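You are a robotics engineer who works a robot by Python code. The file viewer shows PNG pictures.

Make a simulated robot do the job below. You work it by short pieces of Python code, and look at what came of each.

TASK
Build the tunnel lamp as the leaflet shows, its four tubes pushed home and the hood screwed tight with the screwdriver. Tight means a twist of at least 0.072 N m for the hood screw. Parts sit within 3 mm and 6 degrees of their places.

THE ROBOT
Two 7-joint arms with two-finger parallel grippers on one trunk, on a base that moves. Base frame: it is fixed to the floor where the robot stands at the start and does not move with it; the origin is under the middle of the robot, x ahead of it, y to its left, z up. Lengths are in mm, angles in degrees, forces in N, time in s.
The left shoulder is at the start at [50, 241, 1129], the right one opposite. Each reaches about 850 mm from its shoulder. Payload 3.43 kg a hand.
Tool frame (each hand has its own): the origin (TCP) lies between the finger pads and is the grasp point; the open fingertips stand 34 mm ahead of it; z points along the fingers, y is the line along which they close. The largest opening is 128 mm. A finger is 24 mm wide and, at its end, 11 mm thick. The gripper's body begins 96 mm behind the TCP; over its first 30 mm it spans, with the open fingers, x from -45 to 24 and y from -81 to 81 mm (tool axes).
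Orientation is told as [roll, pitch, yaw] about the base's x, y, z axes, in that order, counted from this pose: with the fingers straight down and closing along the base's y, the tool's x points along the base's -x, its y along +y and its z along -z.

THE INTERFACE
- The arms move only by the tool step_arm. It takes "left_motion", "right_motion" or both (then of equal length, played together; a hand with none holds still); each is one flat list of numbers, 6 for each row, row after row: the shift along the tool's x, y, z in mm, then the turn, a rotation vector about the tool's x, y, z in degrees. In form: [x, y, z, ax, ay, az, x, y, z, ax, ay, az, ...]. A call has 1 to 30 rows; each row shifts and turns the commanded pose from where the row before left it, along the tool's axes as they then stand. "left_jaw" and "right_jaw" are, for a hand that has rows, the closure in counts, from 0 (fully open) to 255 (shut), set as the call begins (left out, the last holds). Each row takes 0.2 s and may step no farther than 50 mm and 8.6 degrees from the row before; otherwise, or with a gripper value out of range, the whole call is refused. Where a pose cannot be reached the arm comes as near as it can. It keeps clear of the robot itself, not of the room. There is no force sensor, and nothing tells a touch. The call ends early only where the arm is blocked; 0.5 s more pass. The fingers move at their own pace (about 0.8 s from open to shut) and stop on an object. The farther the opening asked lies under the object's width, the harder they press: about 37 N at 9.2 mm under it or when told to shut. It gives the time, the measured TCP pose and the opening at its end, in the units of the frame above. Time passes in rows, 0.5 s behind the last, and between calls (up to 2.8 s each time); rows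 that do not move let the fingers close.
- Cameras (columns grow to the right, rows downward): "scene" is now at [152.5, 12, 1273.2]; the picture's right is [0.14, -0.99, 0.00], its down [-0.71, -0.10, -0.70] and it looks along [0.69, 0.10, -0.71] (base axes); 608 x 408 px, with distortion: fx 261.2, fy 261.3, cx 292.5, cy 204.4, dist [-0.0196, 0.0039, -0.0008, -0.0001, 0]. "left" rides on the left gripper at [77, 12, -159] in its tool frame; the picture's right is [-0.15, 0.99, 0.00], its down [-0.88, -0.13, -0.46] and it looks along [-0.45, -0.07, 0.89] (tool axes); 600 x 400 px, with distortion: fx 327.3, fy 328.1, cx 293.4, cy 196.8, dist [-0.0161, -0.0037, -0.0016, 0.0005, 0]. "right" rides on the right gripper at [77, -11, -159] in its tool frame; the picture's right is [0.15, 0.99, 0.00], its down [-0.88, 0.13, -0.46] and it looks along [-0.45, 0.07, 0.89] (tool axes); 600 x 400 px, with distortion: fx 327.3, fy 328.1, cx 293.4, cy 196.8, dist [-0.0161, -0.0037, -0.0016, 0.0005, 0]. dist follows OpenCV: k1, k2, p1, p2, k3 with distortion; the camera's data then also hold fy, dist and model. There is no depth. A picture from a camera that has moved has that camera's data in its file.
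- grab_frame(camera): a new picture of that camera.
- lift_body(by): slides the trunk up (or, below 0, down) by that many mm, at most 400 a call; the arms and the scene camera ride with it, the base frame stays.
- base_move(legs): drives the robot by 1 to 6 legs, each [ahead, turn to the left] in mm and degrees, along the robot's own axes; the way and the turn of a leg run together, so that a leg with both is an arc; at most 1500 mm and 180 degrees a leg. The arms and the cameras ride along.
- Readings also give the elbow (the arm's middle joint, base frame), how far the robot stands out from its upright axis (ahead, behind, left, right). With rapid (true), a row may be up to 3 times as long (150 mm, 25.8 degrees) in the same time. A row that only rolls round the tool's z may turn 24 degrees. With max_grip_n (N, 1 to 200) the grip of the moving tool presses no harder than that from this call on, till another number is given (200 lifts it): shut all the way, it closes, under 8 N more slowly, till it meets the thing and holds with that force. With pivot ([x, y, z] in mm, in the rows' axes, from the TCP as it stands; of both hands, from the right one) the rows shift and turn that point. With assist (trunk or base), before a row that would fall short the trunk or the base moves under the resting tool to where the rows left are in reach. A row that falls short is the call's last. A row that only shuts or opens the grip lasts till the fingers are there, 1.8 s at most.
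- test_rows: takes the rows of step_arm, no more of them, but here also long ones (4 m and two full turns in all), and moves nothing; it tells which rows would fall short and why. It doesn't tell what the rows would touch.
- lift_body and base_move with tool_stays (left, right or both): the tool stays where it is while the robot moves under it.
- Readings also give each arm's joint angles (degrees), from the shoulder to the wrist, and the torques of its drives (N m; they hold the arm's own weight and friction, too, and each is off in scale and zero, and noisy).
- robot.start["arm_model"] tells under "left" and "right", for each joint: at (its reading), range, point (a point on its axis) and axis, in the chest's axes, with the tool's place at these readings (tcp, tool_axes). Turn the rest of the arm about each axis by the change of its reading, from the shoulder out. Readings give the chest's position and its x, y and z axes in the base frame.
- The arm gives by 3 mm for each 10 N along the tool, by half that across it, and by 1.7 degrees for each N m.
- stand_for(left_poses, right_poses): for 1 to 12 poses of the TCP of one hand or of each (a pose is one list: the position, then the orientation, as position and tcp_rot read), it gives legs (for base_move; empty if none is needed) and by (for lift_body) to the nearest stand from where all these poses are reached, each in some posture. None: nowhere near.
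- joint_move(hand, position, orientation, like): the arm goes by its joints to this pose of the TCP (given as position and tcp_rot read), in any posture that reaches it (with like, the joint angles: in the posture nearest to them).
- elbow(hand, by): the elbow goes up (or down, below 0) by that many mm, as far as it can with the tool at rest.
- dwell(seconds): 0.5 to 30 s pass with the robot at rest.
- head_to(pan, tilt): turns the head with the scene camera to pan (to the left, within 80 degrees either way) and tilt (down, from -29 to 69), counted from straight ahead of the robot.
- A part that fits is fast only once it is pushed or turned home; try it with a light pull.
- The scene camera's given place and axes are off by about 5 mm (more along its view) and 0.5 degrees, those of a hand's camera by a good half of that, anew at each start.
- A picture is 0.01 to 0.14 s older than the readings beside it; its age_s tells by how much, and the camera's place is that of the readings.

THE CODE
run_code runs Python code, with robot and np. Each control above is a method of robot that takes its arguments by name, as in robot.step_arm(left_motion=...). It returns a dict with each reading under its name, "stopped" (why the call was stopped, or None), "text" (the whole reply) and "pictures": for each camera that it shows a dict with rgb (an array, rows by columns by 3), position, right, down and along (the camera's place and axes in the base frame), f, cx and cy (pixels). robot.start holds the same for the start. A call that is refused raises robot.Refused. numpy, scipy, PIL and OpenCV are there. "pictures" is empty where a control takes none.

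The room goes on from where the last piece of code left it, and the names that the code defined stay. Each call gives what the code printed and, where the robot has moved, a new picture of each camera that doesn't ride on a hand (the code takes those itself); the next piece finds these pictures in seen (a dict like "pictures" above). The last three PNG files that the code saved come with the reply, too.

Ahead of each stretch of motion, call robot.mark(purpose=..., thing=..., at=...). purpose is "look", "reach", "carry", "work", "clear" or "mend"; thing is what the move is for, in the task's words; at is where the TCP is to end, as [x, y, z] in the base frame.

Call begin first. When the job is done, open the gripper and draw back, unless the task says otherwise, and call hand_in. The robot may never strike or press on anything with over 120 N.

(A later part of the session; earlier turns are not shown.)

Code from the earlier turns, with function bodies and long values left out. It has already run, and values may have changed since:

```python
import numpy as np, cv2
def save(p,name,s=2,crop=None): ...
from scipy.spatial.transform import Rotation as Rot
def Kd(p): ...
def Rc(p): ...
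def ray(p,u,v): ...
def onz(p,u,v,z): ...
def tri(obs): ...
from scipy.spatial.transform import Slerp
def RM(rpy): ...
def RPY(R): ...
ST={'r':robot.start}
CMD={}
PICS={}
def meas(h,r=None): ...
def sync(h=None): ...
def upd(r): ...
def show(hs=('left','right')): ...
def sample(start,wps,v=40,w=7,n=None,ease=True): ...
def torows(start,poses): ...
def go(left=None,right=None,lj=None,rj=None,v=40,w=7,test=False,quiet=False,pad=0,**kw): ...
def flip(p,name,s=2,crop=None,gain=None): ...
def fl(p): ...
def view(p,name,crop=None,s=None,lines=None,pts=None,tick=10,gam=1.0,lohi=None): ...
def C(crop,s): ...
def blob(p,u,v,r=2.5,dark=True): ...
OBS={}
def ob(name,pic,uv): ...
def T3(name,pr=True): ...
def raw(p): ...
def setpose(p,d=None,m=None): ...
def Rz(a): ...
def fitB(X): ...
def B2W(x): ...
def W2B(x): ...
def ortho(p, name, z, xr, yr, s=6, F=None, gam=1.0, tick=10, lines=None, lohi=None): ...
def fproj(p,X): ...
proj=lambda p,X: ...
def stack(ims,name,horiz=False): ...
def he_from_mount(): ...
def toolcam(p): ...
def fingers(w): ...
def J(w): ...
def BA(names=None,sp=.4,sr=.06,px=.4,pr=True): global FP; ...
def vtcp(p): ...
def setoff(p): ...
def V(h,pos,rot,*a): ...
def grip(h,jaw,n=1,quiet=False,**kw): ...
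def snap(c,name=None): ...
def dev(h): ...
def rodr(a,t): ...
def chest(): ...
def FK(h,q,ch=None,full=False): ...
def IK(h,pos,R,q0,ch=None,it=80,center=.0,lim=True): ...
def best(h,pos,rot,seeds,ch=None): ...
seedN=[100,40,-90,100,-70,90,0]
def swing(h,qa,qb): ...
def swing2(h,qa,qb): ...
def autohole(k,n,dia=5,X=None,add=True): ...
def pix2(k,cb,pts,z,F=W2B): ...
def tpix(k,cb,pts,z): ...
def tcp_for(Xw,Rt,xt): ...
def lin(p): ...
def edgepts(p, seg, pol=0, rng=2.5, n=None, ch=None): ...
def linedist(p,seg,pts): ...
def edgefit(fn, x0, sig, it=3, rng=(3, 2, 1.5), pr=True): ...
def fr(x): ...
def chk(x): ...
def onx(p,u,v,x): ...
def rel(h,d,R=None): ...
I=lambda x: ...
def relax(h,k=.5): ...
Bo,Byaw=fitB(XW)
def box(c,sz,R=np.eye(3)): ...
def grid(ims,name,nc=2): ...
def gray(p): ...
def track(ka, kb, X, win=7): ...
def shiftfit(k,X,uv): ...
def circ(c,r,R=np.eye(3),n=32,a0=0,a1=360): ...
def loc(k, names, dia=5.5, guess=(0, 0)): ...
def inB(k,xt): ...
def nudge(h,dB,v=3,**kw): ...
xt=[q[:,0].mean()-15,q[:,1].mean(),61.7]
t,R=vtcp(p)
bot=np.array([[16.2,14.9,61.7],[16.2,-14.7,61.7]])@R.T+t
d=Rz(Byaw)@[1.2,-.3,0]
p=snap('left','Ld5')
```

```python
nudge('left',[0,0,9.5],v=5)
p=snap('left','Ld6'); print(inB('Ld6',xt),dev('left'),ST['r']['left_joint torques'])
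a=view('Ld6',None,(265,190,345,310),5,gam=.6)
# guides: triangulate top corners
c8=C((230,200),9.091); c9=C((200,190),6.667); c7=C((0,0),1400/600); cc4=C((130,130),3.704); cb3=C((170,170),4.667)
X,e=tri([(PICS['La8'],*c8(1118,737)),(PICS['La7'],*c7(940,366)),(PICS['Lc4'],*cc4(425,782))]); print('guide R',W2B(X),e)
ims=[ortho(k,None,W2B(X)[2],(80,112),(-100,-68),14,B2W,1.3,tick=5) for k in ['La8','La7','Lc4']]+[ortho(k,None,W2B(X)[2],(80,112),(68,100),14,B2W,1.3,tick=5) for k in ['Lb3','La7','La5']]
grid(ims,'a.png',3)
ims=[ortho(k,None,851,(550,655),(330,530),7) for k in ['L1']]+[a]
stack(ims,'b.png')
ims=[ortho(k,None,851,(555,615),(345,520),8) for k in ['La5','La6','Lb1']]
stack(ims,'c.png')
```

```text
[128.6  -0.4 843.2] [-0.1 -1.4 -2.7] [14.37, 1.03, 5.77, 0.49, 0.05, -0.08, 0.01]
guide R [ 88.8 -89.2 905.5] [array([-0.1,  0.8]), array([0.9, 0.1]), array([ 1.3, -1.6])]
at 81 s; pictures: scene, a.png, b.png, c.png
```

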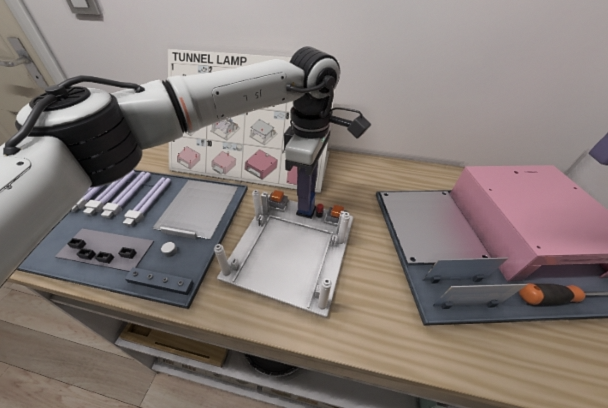

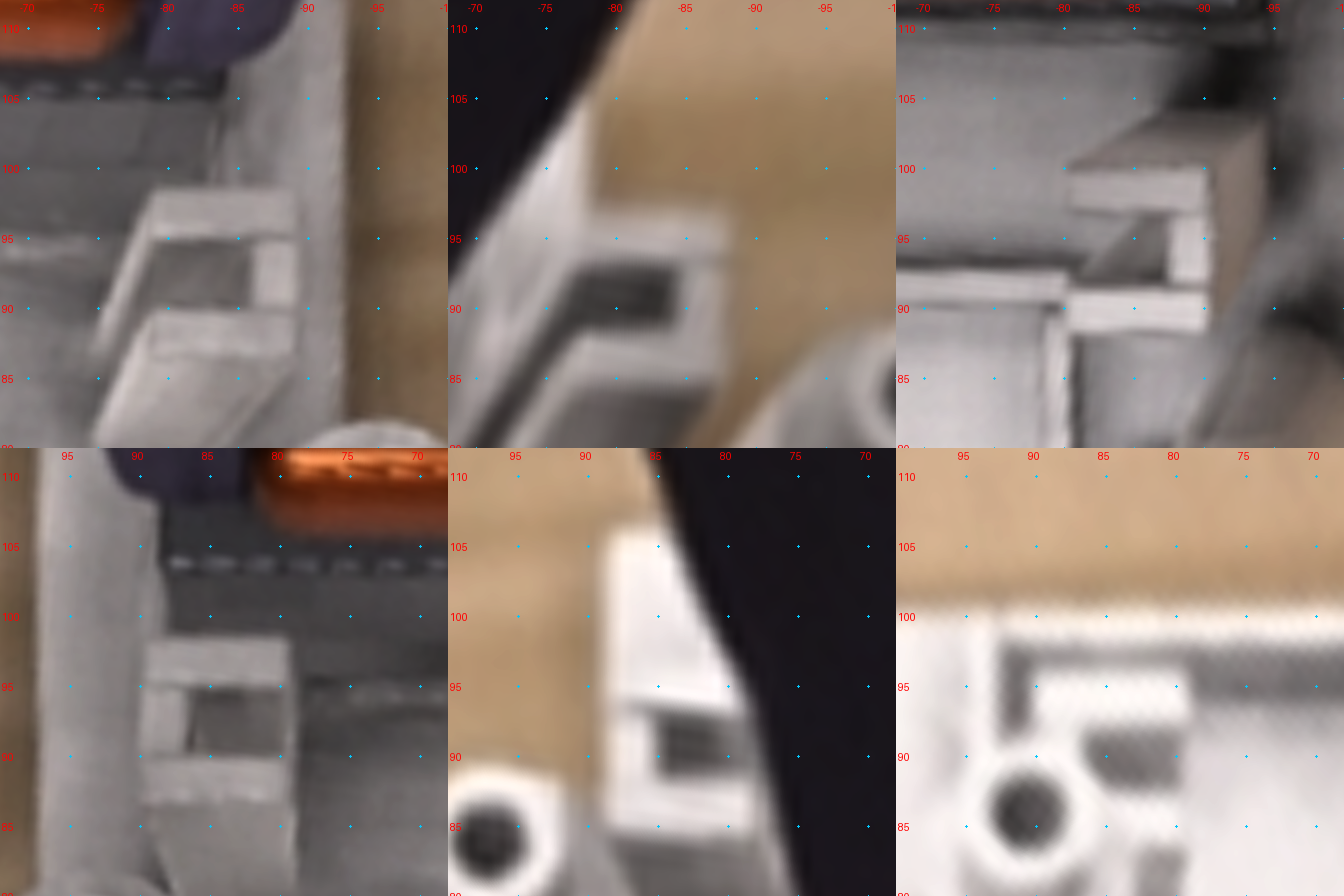

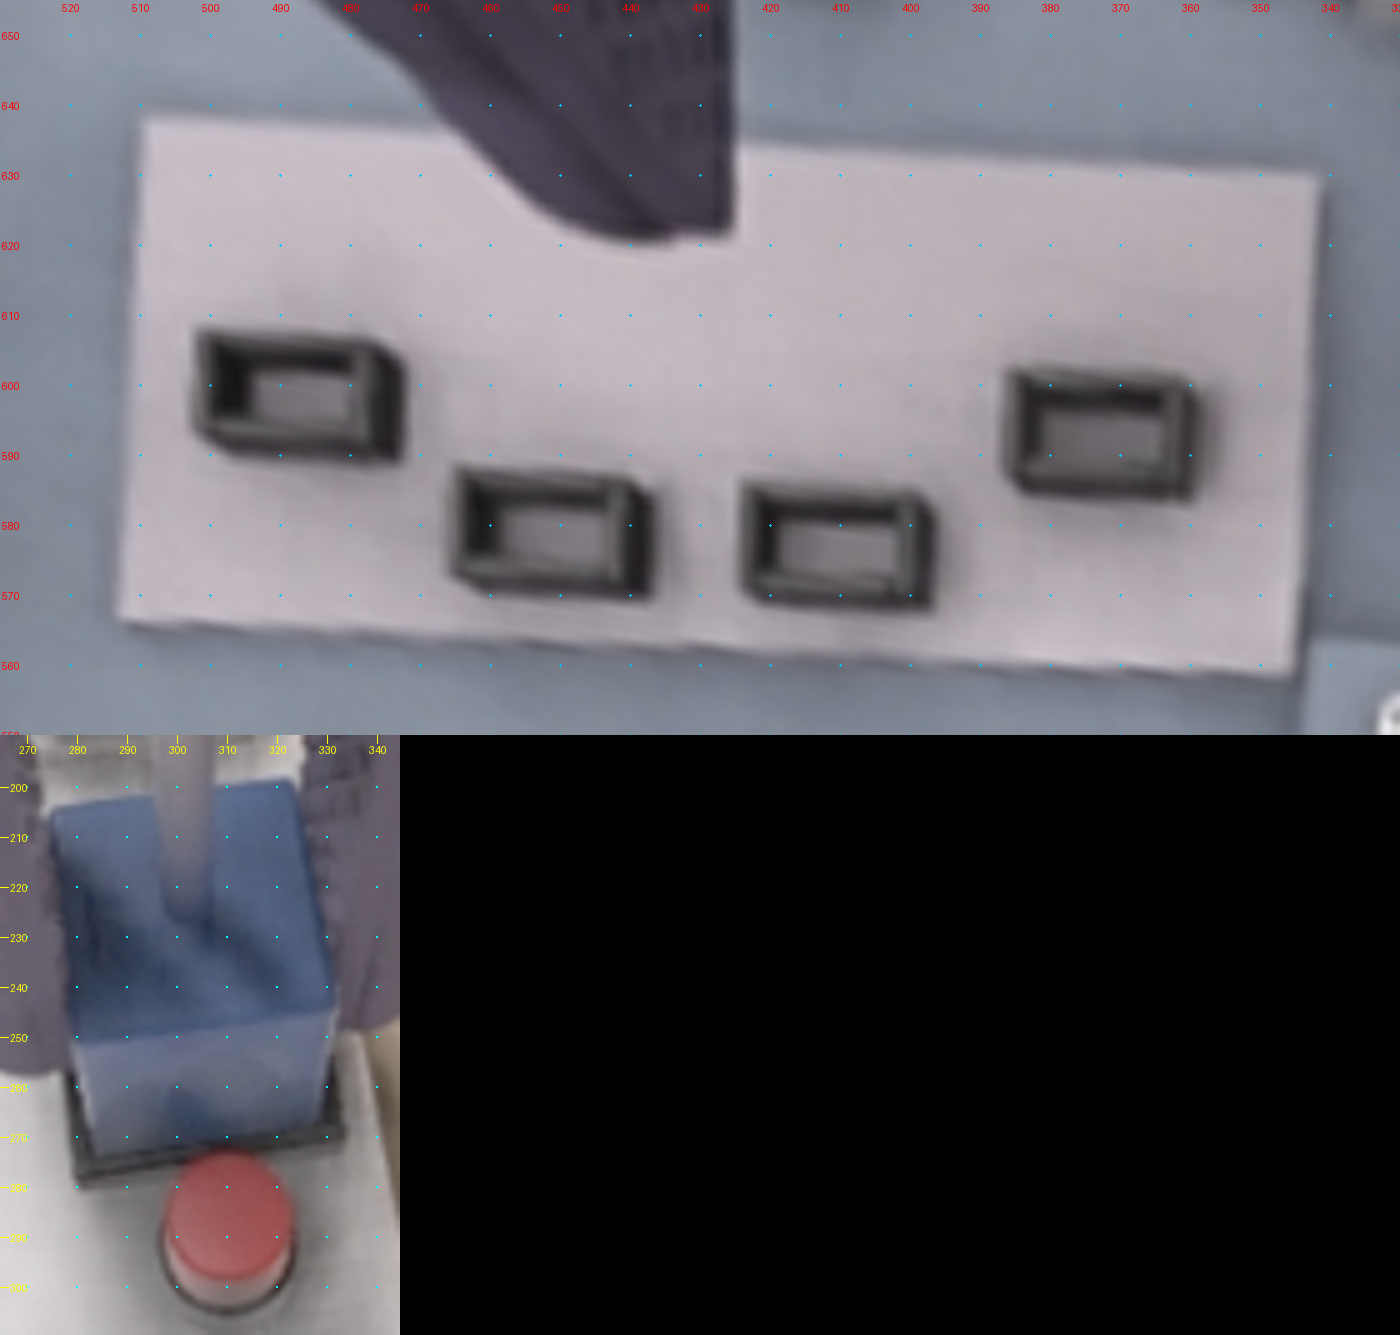

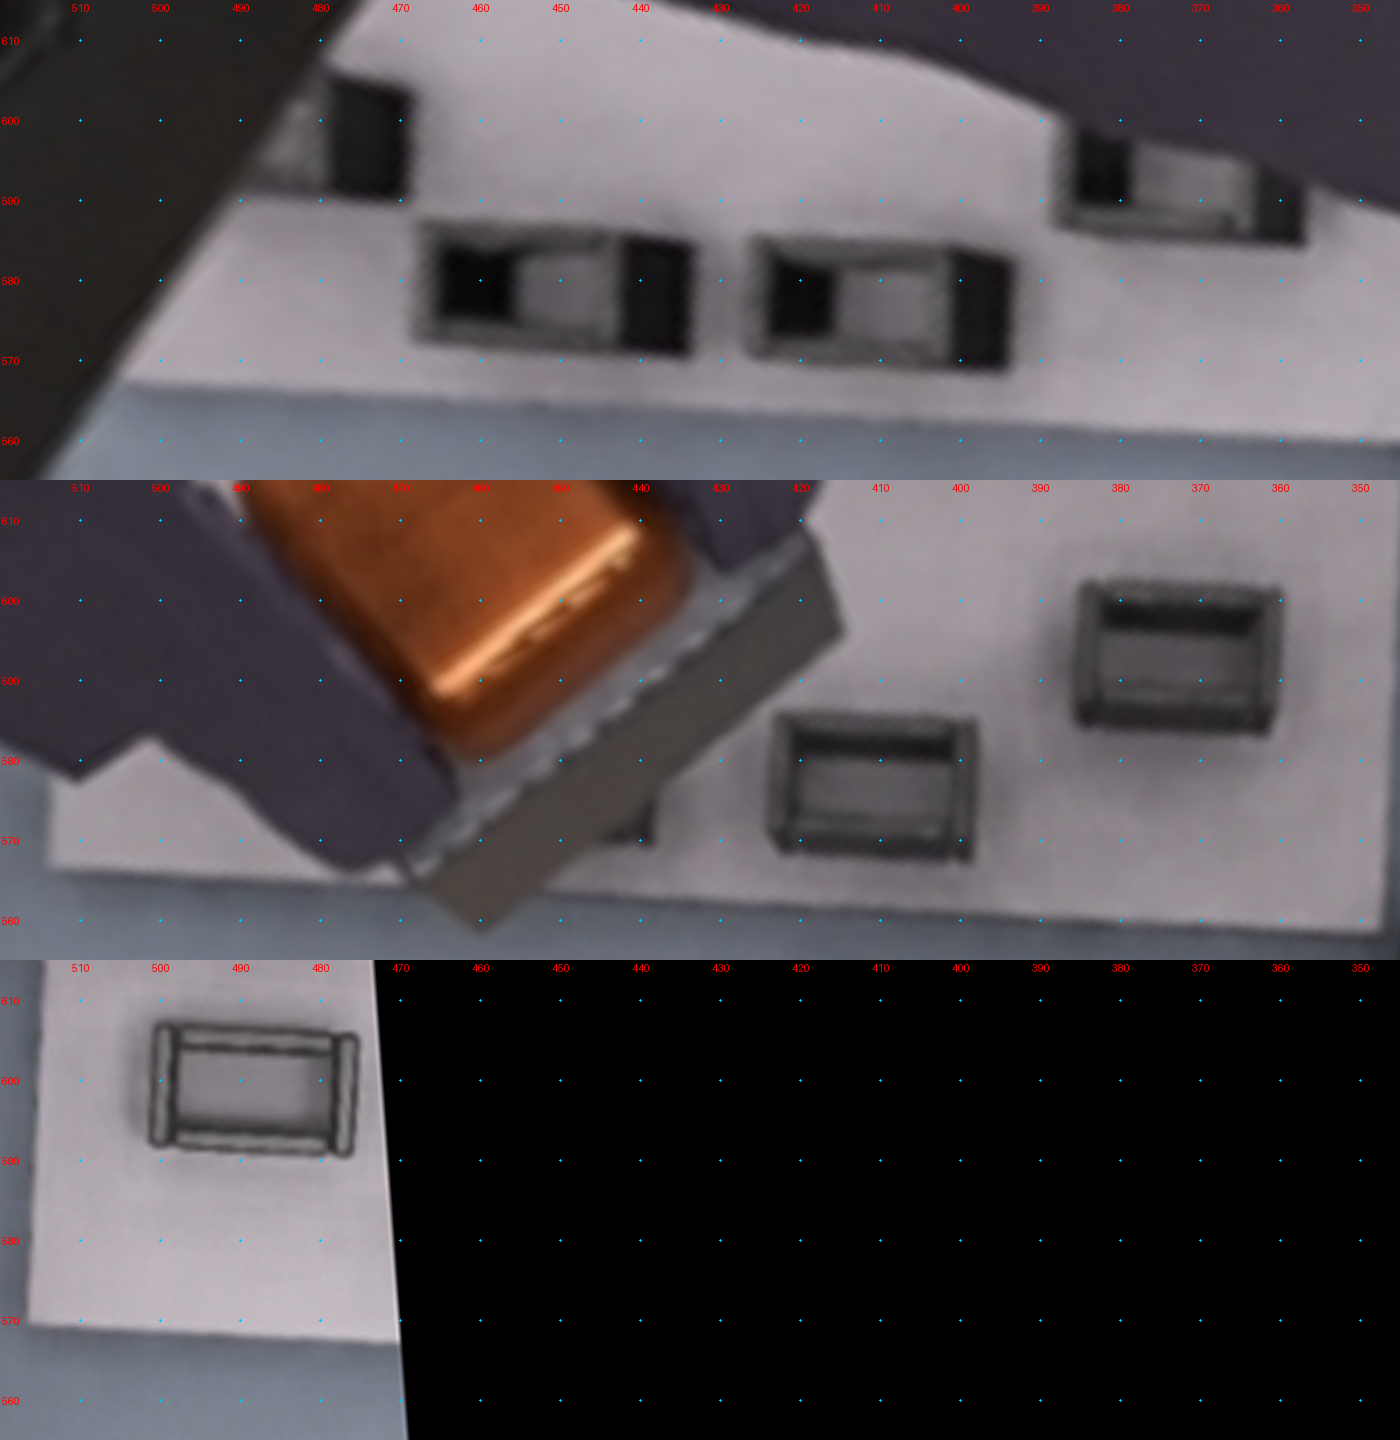

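```python
def RZ(h,a): return Rot.from_euler('z',a,degrees=True).as_matrix()
def roll(R,a): return R@Rz(a)
def track_path(h,poses,q0,center=3):
    q=np.array(q0,float); out=[]
    for p,R in poses:
        q,e,m=IK(h,p,R,q,center=center,it=45); out.append((q.copy(),e,m))
    return out
wyaw=-2.6
for th in (35,45,55):
    Rp=RM([0,-th,wyaw]); Rq=roll(RM([0,-(90-th),Byaw]),180)
    pp=np.array([575,432,850])-34*Rp[:,2]; pq=B2W([84,0,906])-34*Rq[:,2]
    print(th,'pick',[(np.round(q).astype(int).tolist(),round(float(e),1),round(m)) for q,e,m in best('left',pp,Rp,[seedN,[30,60,-20,120,-70,40,0]])])
    for dz in (0,70): print('  place',[(np.round(q).astype(int).tolist(),round(float(e),1),round(m)) for q,e,m in best('left',pq+[0,0,dz],Rq,[seedN,[30,30,-20,100,-70,40,0]])])
```

```text
35 pick [([-3, 134, -44, 136, -10, -11, 128], 0.0, 8), ([0, 132, -45, 136, 3, -11, 113], 0.0, 8)]
  place [([103, 27, -117, 129, -152, 75, 109], 0.0, 12), ([96, 30, -110, 129, -154, 78, 102], 0.0, 10)]
  place [([100, 32, -99, 131, -142, 82, 94], 0.0, 13), ([92, 33, -92, 131, -144, 86, 89], 0.0, 13)]
45 pick [([74, 119, -101, 138, -134, 27, -139], 0.0, 6), ([-36, 33, 47, 138, 57, -72, -3], 0.0, 6)]
  place [([93, 31, -99, 124, -138, 78, 89], 0.0, 20), ([81, 32, -87, 124, -142, 85, 81], 0.0, 20)]
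  place [([105, 31, -97, 124, -124, 78, 87], 0.0, 20), ([91, 31, -83, 124, -130, 88, 79], 0.0, 20)]
55 pick [([94, 127, -123, 138, -146, 20, -143], 0.0, 6), ([-38, 21, 48, 138, 59, -61, -16], 0.0, 6)]
  place [([99, 29, -100, 117, -120, 74, 82], 0.0, 27), ([82, 29, -82, 117, -128, 87, 74], 0.0, 27)]
  place [([110, 29, -98, 115, -108, 75, 78], 0.0, 29), ([97, 29, -85, 115, -114, 86, 74], 0.0, 29)]
at 81 s; pictures: none, as the robot has not moved
```

```python
q0=np.array(ST['r']['left_joint angles'])
for th in (15,20,25,30):
    Rp=RM([0,-th,wyaw]); Rq=roll(RM([0,-(90-th),Byaw]),180)
    pp=np.array([575,432,850])-34*Rp[:,2]; pq=B2W([84,0,906])-34*Rq[:,2]
    print(th,'pick',[(np.round(q).astype(int).tolist(),round(float(e),1),round(m)) for q,e,m in best('left',pp,Rp,[seedN,[110,80,-120,125,-110,60,0]])])
    tp=track_path('left',sample(CMD['left'],[rel('left',[0,0,100]),(pp+[0,0,80],Rp),(pp,Rp)]),q0); print('   tracked',np.round(tp[-1][0]),max(t[1] for t in tp))
    for dz in (0,70): print('  place',[(np.round(q).astype(int).tolist(),round(float(e),1),round(m)) for q,e,m in best('left',pq+[0,0,dz],Rq,[seedN,[30,30,-20,100,-70,40,0]])])
```

```text
15 pick [([89, 97, -93, 124, -98, 73, -155], 0.0, 17), ([98, 98, -101, 124, -99, 74, -155], 0.0, 17)]
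   tracked [  98.   98. -101.  124.  -99.   74. -155.] 1.4006100418238404e-05
  place [([30, 30, -66, 129, -26, -74, -115], 0.0, 15), ([98, 19, -116, 128, -157, 91, 114], 55.3, 7)]
  place [([127, 5, -142, 136, -164, 84, 148], 0.0, 0), ([127, 4, -143, 136, -164, 83, 149], 0.0, 0)]
20 pick [([87, 102, -92, 128, -101, 67, -155], 0.0, 16), ([95, 102, -100, 128, -102, 69, -155], 0.0, 16)]
   tracked [  96.  102. -100.  128. -102.   69. -155.] 1.4049701187852487e-05
  place [([103, 20, -112, 127, -144, 86, 110], 64.7, 17), ([-17, -23, -7, 129, -157, 45, -42], 54.6, 0)]
  place [([118, 19, -129, 136, -162, 82, 128], 0.0, 2), ([118, 19, -129, 136, -162, 82, 128], 0.0, 2)]
25 pick [([83, 106, -92, 131, -105, 60, -154], 0.0, 13), ([91, 106, -98, 131, -105, 62, -155], 0.0, 13)]
   tracked [  93.  106. -100.  131. -106.   62. -155.] 1.4102724044262407e-05
  place [([114, 12, -138, 131, -164, 78, 137], 0.0, 0), ([114, 12, -138, 131, -164, 78, 136], 0.0, 0)]
  place [([113, 26, -120, 135, -155, 79, 116], 0.0, 9), ([109, 28, -116, 135, -156, 81, 112], 0.0, 8)]
30 pick [([79, 110, -91, 134, -109, 51, -153], 0.0, 10), ([85, 110, -96, 134, -109, 53, -153], 0.0, 10)]
   tracked [  90.  110. -100.  134. -110.   55. -154.] 1.4162931543117991e-05
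  place [([106, 23, -125, 130, -160, 77, 118], 0.0, 4), ([106, 23, -125, 130, -160, 77, 119], 0.0, 4)]
  place [([100, 32, -103, 133, -150, 83, 99], 0.0, 11), ([99, 32, -102, 133, -150, 83, 98], 0.0, 11)]
at 81 s; pictures: none, as the robot has not moved
```

```python
def testseq(h,wps,start=None):
    P_=[(np.array(w[0],float),RM(w[1]) if np.ndim(w[1])==1 else w[1]) for w in wps]
    r=robot.test_rows(**{h+'_motion':torows(start or CMD[h],P_)}); print(r['text'])
def mix(Ra,Rb,s): return Slerp([0,1],Rot.from_matrix([Ra,Rb]))(s).as_matrix()
for th in (33,37,41,45):
    Rp=RM([0,-th,wyaw]); Rq0=RM([0,-(90-th),Byaw]); Rq=roll(Rq0,180)
    pp=np.array([575,432,850])-34*Rp[:,2]; pq=B2W([84,0,906])-34*Rq[:,2]
    for sg in (1,-1):
        wp=[rel('left',[0,0,90]),(pp+[30,-30,100],Rp),(pp,Rp),(pp+[30,-20,110],Rp),([650,330,1020],roll(mix(Rp,Rq0,.3),60*sg)),([690,200,1030],roll(mix(Rp,Rq0,.6),120*sg)),(pq+[0,0,100],Rq),(pq,Rq)]
        print(th,sg,end=' '); testseq('left',wp)
```

```text
33 1 left hand would fall short: row 5, 6, 7, 8 (row 5: joint 7 at its end (1 is at the shoulder); short by 55.0 mm and 30.0 degrees; another posture of the arm reaches the last pose; with assist the robot looks for a place from which the rows are in reach)
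33 -1 every row is in reach
37 1 left hand would fall short: row 6, 7, 8 (row 6: joint 2, 7 at its end (1 is at the shoulder); short by 85.0 mm and 39.0 degrees; another posture of the arm reaches the last pose; with assist the robot looks for a place from which the rows are in reach)
37 -1 every row is in reach
41 1 left hand would fall short: row 6, 7, 8 (row 6: joint 2, 7 at its end (1 is at the shoulder); short by 77.0 mm and 35.0 degrees; another posture of the arm reaches the last pose; with assist the robot looks for a place from which the rows are in reach)
41 -1 every row is in reach
45 1 left hand would fall short: row 6, 7, 8 (row 6: joint 2, 7 at its end (1 is at the shoulder); short by 69.0 mm and 31.0 degrees; another posture of the arm reaches the last pose; with assist the robot looks for a place from which the rows are in reach)
45 -1 every row is in reach
at 81 s; pictures: scene
```

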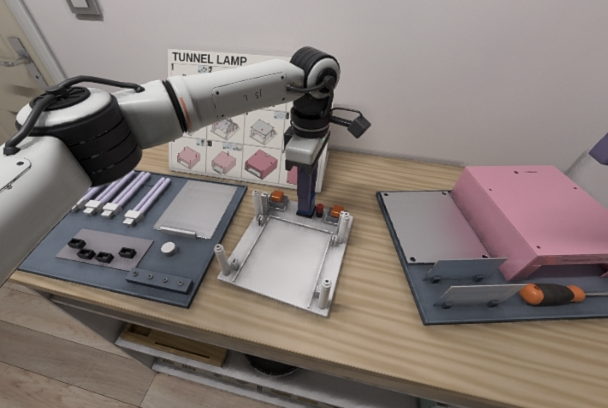

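```python
robot.mark(purpose='clear',thing='timer',at=[760,41,995])
go(left=[rel('left',[0,0,-2])],lj=J(44),pad=1,quiet=True)
th=38; Rp=RM([0,-th,wyaw]); relax('left',0)
Tt=np.array([582.3,431.7,850]); pp=Tt-34*Rp[:,2]
robot.mark(purpose='reach',thing='socket wall',at=list(pp))
W=dict(left=[rel('left',[0,0,50]),([745,65,1000],[0,0,74]),([620,350,990],[0,-25,15]),V('left',pp+[0,0,60],Rp),V('left',pp+[0,0,24],Rp,15)])
go(**W,test=True)
ps=sample(CMD['left'],W['left'],45)
def play(h,ps,jaw=None,**kw):
    for i in range(0,len(ps),30):
        a={h+'_motion':torows(CMD[h],ps[i:i+30])}
        if jaw is not None: a[h+'_jaw']=int(jaw)
        r=upd(robot.step_arm(**a,**kw)); CMD[h]=ps[i:i+30][-1]
        if r['stopped']: print('STOPPED',r['text']); break
    return r
go(left=W['left'][:2],v=45,quiet=True)
go(left=W['left'][2:],lj=J(74),v=45)
p=snap('left','Le1'); setoff(p); view(p,'a.png')
view(snap('scene','S7'),'b.png',(245,170,365,250))
```

```text
19 every row is in reach
left pos [562.6 432.2 900.2] rot [ -0.2 -37.8  -2.8] w 73.9 | meas-cmd [ 1.5 -1.4 -0.6] [-0.1  0.2 -0.3] 
   q [92.2, 115.6, -101.6, 136.4, -112.6, 48.6, -155.3] tau [1.13, 0.32, 6.0, 1.0, -0.13, -0.49, 0.06]
t 86.4 stopped None chest [199.1, 1.0, 1129.7]
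vis [562.2 432.1 900.4] [-0.14, -37.92, -2.79] cmd-vis [-1.1  1.5  0.4] [0.11, -0.09, 0.28]
a.png crop (0, 0) scale 2.333
b.png crop (245, 170) scale 11.667
at 86 s; pictures: scene, a.png, b.png
```

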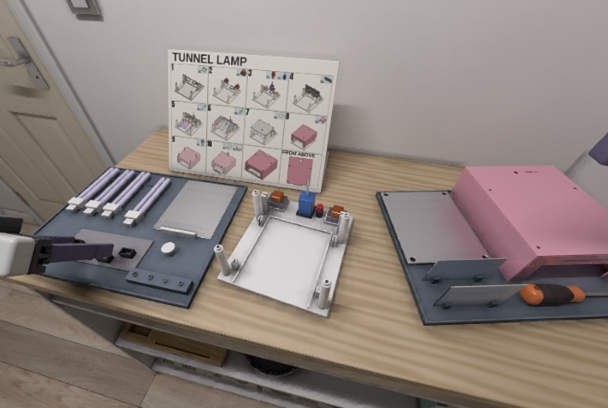

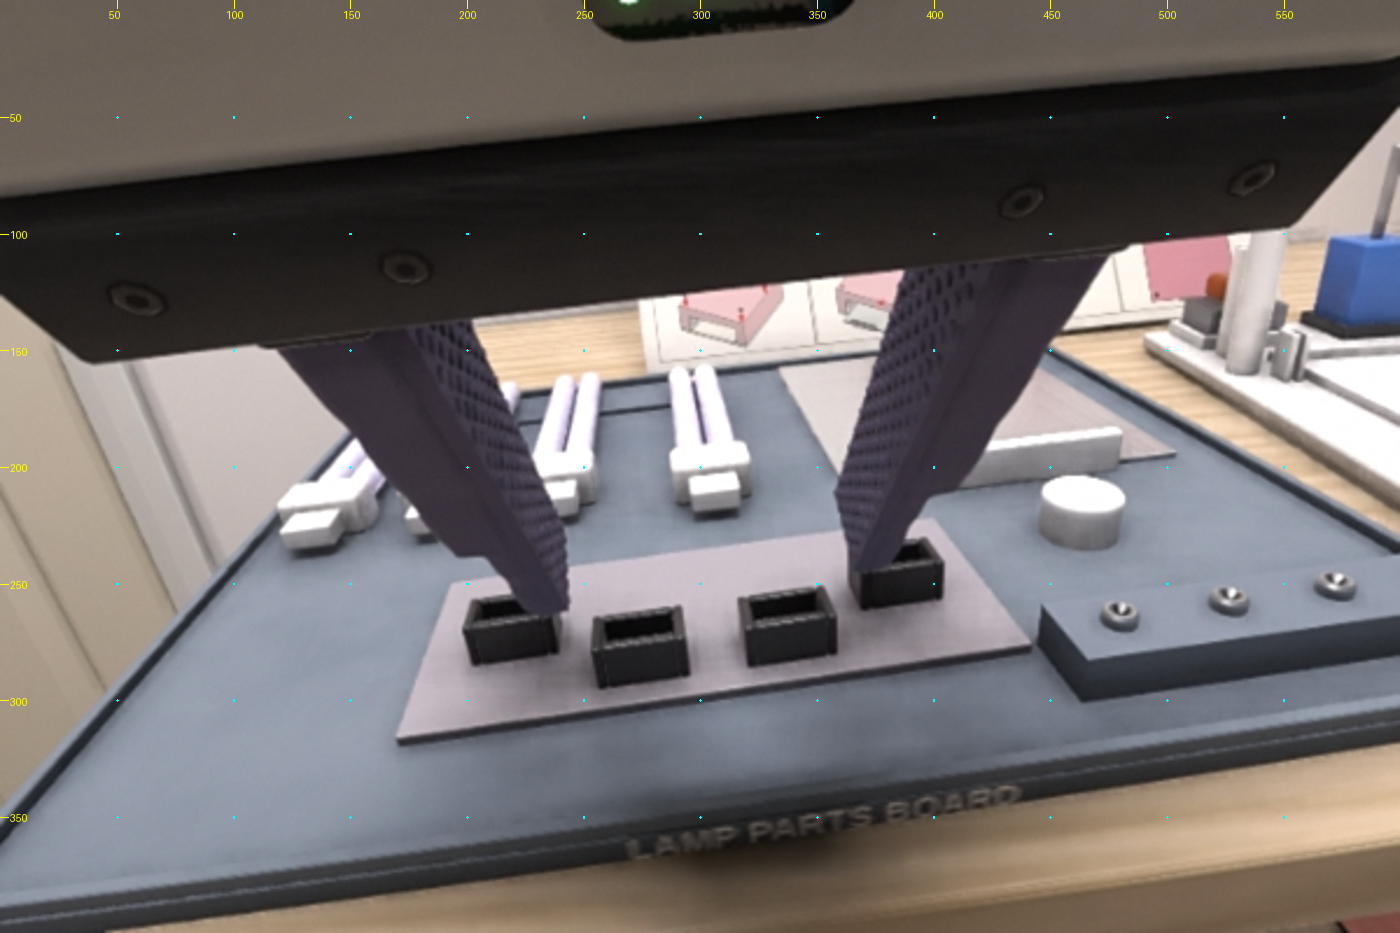

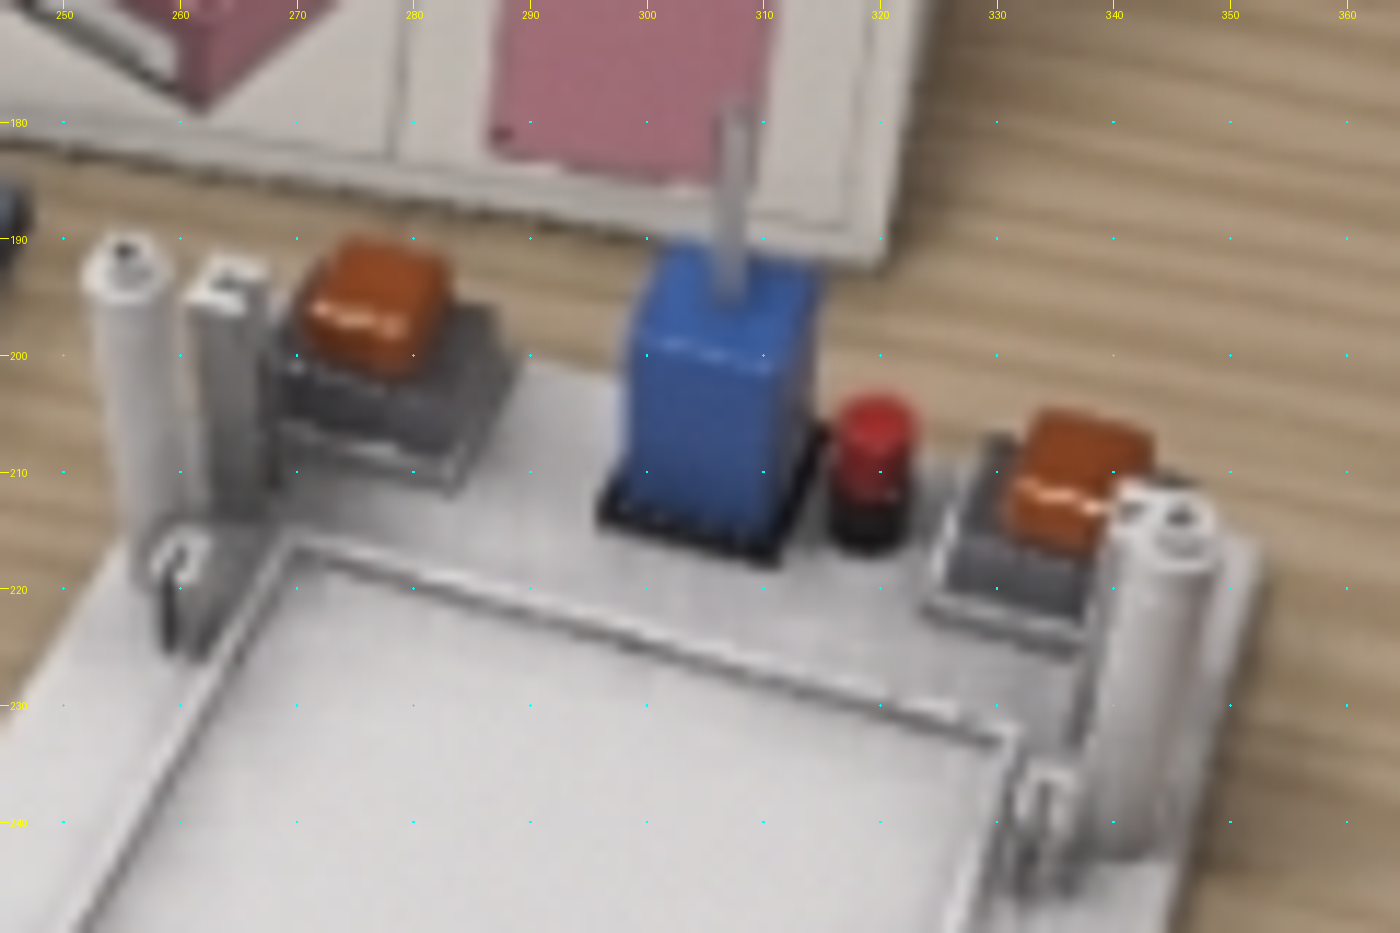

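```python
view('Le1','a.png',(160,210,450,330),5)
view('Le1','b.png',(110,145,340,245),6)
view('Le1','c.png',(430,170,600,310),7)
```

```text
a.png crop (160, 210) scale 5
b.png crop (110, 145) scale 6
c.png crop (430, 170) scale 7
at 86 s; pictures: a.png, b.png, c.png
```

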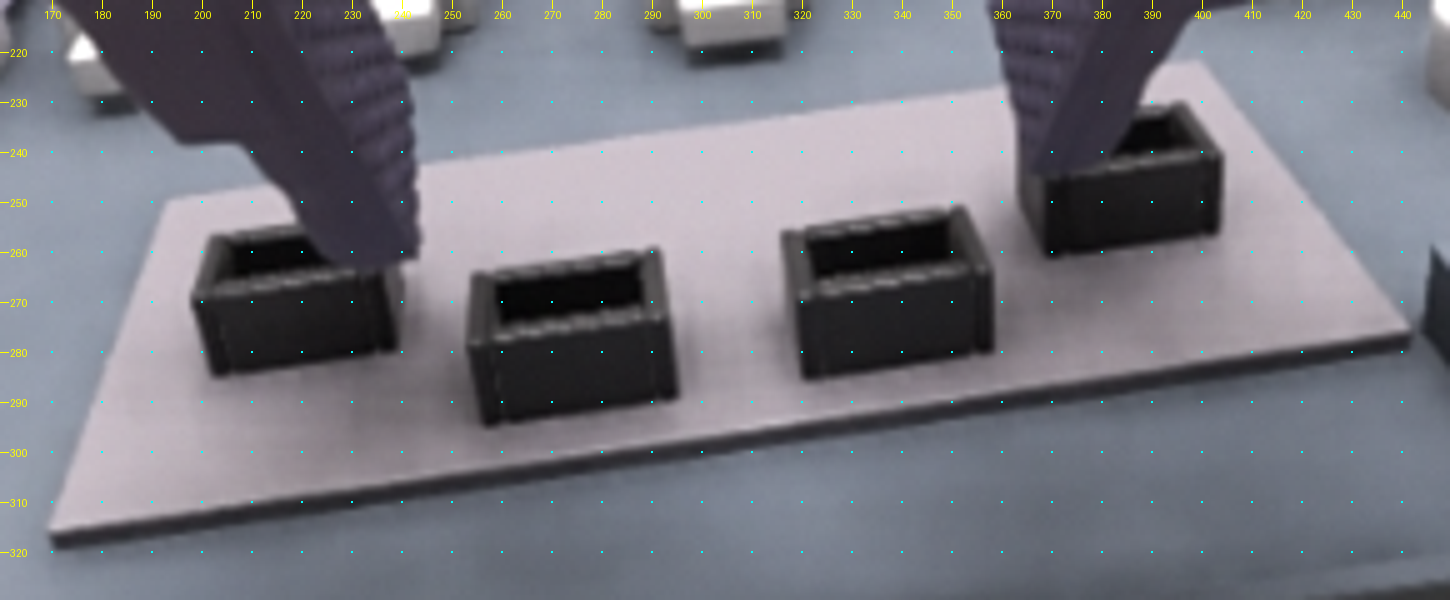

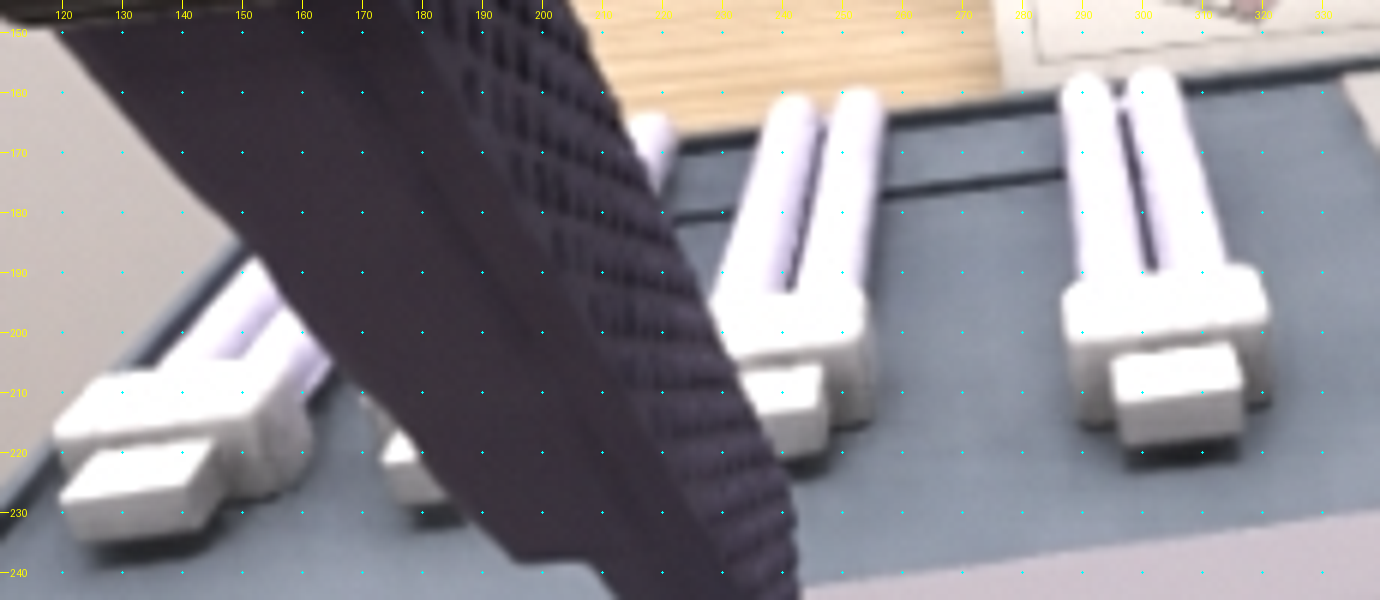

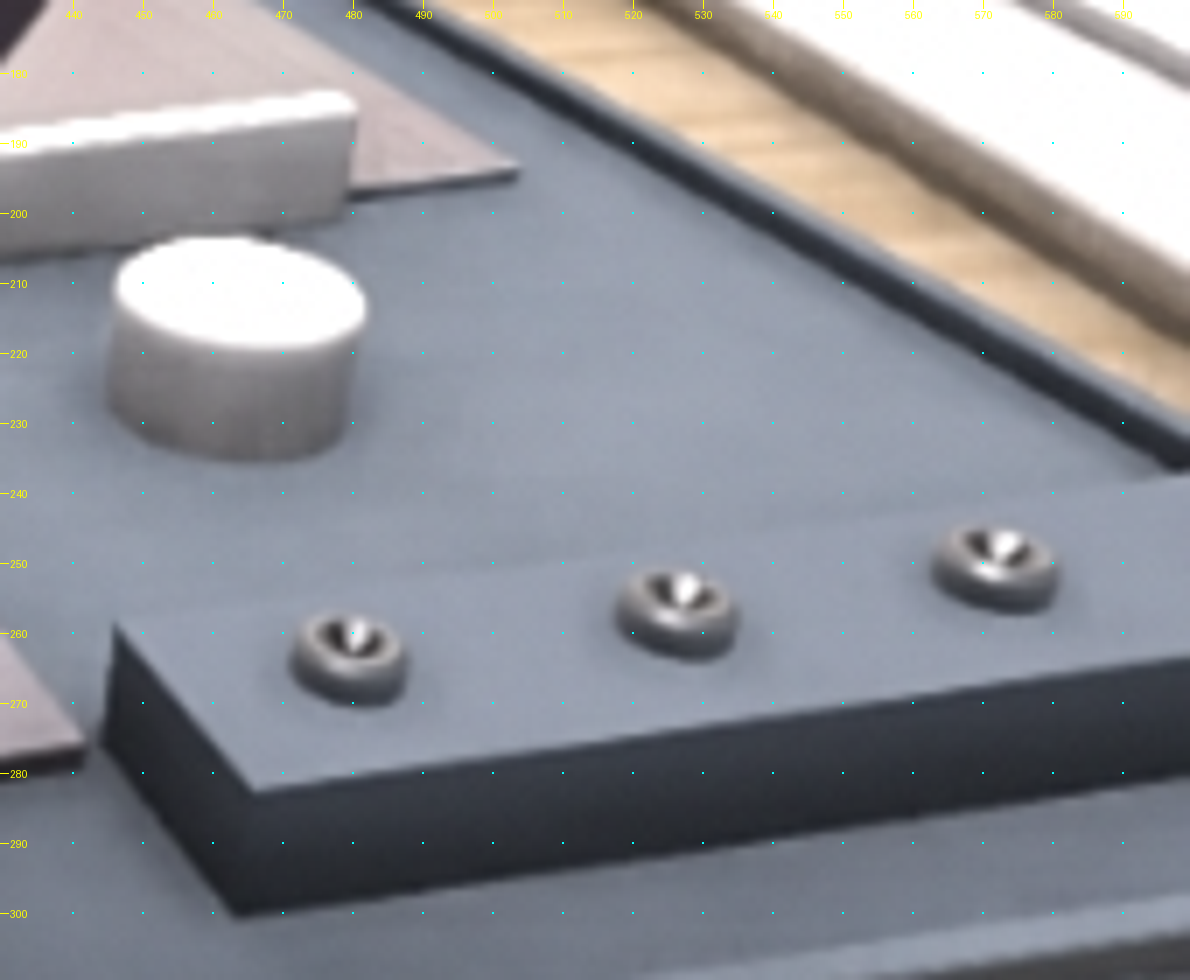

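```python
ca=C((160,210),5);cb=C((110,145),6);cc=C((430,170),7); cl=C((0,0),1400/600)
for n,uv in [('wFL',ca(49,533)),('wBL',ca(167,201)),('wBR',ca(1199,61)),('knob',cc(241,292)),('s1',cc(353,637)),('s2',cc(681,594)),('s3',cc(999,548)),('trFR',cc(519,169)),('rk3',cc(251,792)),('t4p1',cb(1243,385)),('t1p0',cb(61,493)),('t1p1',cb(184,487))]: ob(n,'Le1',uv)
ob('wFR','Le1',ca(1411,329)); ob('wFR','La6',cl(881,774)); ob('wFR','L1',C((55,225),6.5)(1305,511))
cd=C((100,120),3.5)
ob('wFL','Ld1',cd(462,852)); ob('wBL','Ld1',cd(822,710)); ob('trFL2','Lc1',cd(179,694)); ob('trFL2','La6',cl(944,554)); ob('trFL2','La5',cl(664,410))
for n in ['cFL','cFR','cBL','cBR','t1c0','t4c2','t4c3','c1ab','c1bb','c2ab','timb1','timb2']: OBS.pop(n,None)
XW=BA(sp=.8,sr=.12); Bo,Byaw=fitB(XW)
for n in XW:
    if 'Le1' in OBS[n]: T3(n)
setoff('Le1')
```

```text
scene [-2.77, -0.22, -3.46, 0.37, 0.51, 0.25] [1.22, 1.46, 1.18, 0.17, 0.14, 0.13]
left [2.68, -1.49, 0.45, 0.12, -0.24, -0.08] [0.43, 0.61, 0.8, 0.11, 0.08, 0.06]
right [0.2, -0.26, 3.05, 0.13, 0.02, -0.04] [0.73, 0.8, 0.9, 0.16, 0.14, 0.07]
cost 58.1 219 FP [ 1.2 34.1 11.7] HE [  75.7    8.3 -158.9] [  75.6  -11.6 -155.8]
{'L1': [-0.84, -0.0, 0.03, -0.01, 0.09, 0.07], 'La1': [0.16, -0.33, 0.4, 0.03, 0.12, 0.05], 'La3': [0.13, 0.05, -0.29, 0.0, -0.07, -0.02], 'La5': [0.18, 0.09, -0.11, -0.02, 0.08, 0.0], 'La6': [-0.07, -0.18, 0.34, -0.03, -0.09, -0.0], 'La7': [-0.36, -0.35, -0.62, -0.01, 0.06, -0.05], 'La8': [0.17, -0.29, 0.08, -0.02, -0.01, 0.0], 'Lb1': [0.1, -0.42, 0.18, -0.05, -0.01, -0.01], 'Lb3': [-0.08, 0.12, -0.0, 0.01, 0.0, 0.0], 'Lc1': [-0.29, 0.24, -0.3, 0.02, 0.03, -0.0], 'Ld1': [0.08, 0.9, -0.02, 0.08, -0.01, 0.02], 'Le1': [0.1, -0.34, 0.08, -0.08, -0.06, -0.05], 'R1': [0.07, 0.2, 0.07, 0.02, -0.01, -0.07], 'R2b': [0.73, 0.21, 0.11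, 0.08, -0.08, -0.1], 'S2': [-0.07, 0.1, 0.07, -0.01, -0.04, -0.05]}
B [634.6  65.6 924.2] -11.79 143.5810360060268 183.72843032790806
wFL [568.6 517.7 841. ] {'L1': (0.2, -0.0), 'S2': (-0.3, -0.2), 'Lb1': (0.1, 0.1), 'Le1': (0.1, 0.6), 'Ld1': (0.2, -0.0)}
wBL [641.7 514.1 842. ] {'L1': (-0.2, -0.2), 'S2': (0.2, 0.1), 'Lb1': (-0.3, 0.1), 'Le1': (0.0, -0.3), 'Ld1': (-0.3, -0.1)}
wBR [633.4 342.9 841.8] {'L1': (-0.2, -0.3), 'S2': (0.1, 0.0), 'La1': (-0.6, 0.3), 'La6': (0.0, -0.1), 'Le1': (0.2, 0.0)}
knob [614.8 297.9 853.3] {'L1': (0.0, -0.0), 'S2': (0.1, -0.2), 'La1': (-0.3, -0.0), 'La3': (-0.0, 0.2), 'La6': (-0.2, 0.2), 'Le1': (-0.2, -0.1)}
s1 [550.7 328.8 856. ] {'L1': (0.1, 0.2), 'S2': (0.0, -0.2), 'La6': (0.1, -0.2), 'La5': (-0.1, 0.0), 'Le1': (-0.0, 0.3)}
s2 [548.7 299.  856. ] {'L1': (0.1, 0.0), 'S2': (0.2, -0.1), 'La1': (-0.3, -0.1), 'La6': (0.0, -0.1), 'La5': (-0.1, -0.1), 'Le1': (-0.0, 0.1)}
s3 [546.5 269.2 856.1] {'L1': (0.1, -0.1), 'S2': (0.0, -0.1), 'La1': (-0.1, -0.1), 'La5': (-0.1, 0.0), 'Le1': (0.2, 0.4)}
rk3 [540.8 344.1 851.1] {'L1': (-0.1, -0.2), 'S2': (-0.0, 0.3), 'Le1': (-0.1, -0.5)}
trFR [655.6 229.2 841.1] {'L1': (-0.2, -0.1), 'S2': (-0.2, 0.2), 'La1': (0.2, 0.2), 'La3': (0.2, -0.5), 'La7': (0.2, -0.2), 'La6': (-0.4, 0.2), 'La5': (0.3, 0.5), 'Le1': (-0.1, -0.4)}
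t4p1 [659.9 407.5 852.4] {'L1': (-0.7, 0.2), 'S2': (0.3, 0.0), 'Le1': (0.6, -0.2)}
t1p0 [683.  581.5 852.1] {'L1': (0.3, -0.1), 'S2': (-0.4, -0.2), 'Le1': (0.3, 0.5)}
t1p1 [680.8 563.3 852.4] {'L1': (-0.6, -0.1), 'S2': (0.3, 0.5), 'Le1': (0.1, -0.9)}
wFR [560.9 346.4 841.5] {'Le1': (-0.2, -0.1), 'La6': (-0.2, 0.4), 'L1': (0.0, -0.3)}
vis [562.5 431.6 900.8] [-0.24, -37.99, -2.78] cmd-vis [-1.4  2.  -0. ] [0.19, -0.02, 0.33]
at 86 s; pictures: none, as the robot has not moved
```

```python
go(left=[(CMD['left'][0]+[-.6,0,-23.3],RM([0,-38,-2.5]))],v=8)
p=snap('left','Le2'); setoff(p)
if abs(dev('left')[2])<4: grip('left',255)
p=snap('left','Le3'); setoff(p)
stack([view(k,None,(150,180,460,310),4.5) for k in ['Le2','Le3']],'a.png')
```

```text
left pos [562.8 433.7 878.1] rot [  0.  -38.   -2.8] w 73.9 | meas-cmd [2.3 0.1 0.6] [ 0.   0.  -0.3] 
   q [91.7, 114.9, -106.1, 135.5, -117.2, 45.0, -153.5] tau [0.56, 0.42, 4.36, 1.83, -0.06, -0.37, 0.1]
t 87.7 stopped None chest [199.6, 0.8, 1127.2]
vis [561.8 433.5 878.4] [0.1, -38.05, -2.85] cmd-vis [-1.3  0.1 -0.9] [-0.08, 0.05, 0.29]
left width 65.7 None t 88.9
vis [561.3 431.5 877.4] [-0.02, -38.3, -2.82] cmd-vis [-0.8  2.1  0.1] [0.03, 0.3, 0.33]
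at 89 s; pictures: scene, a.png
```

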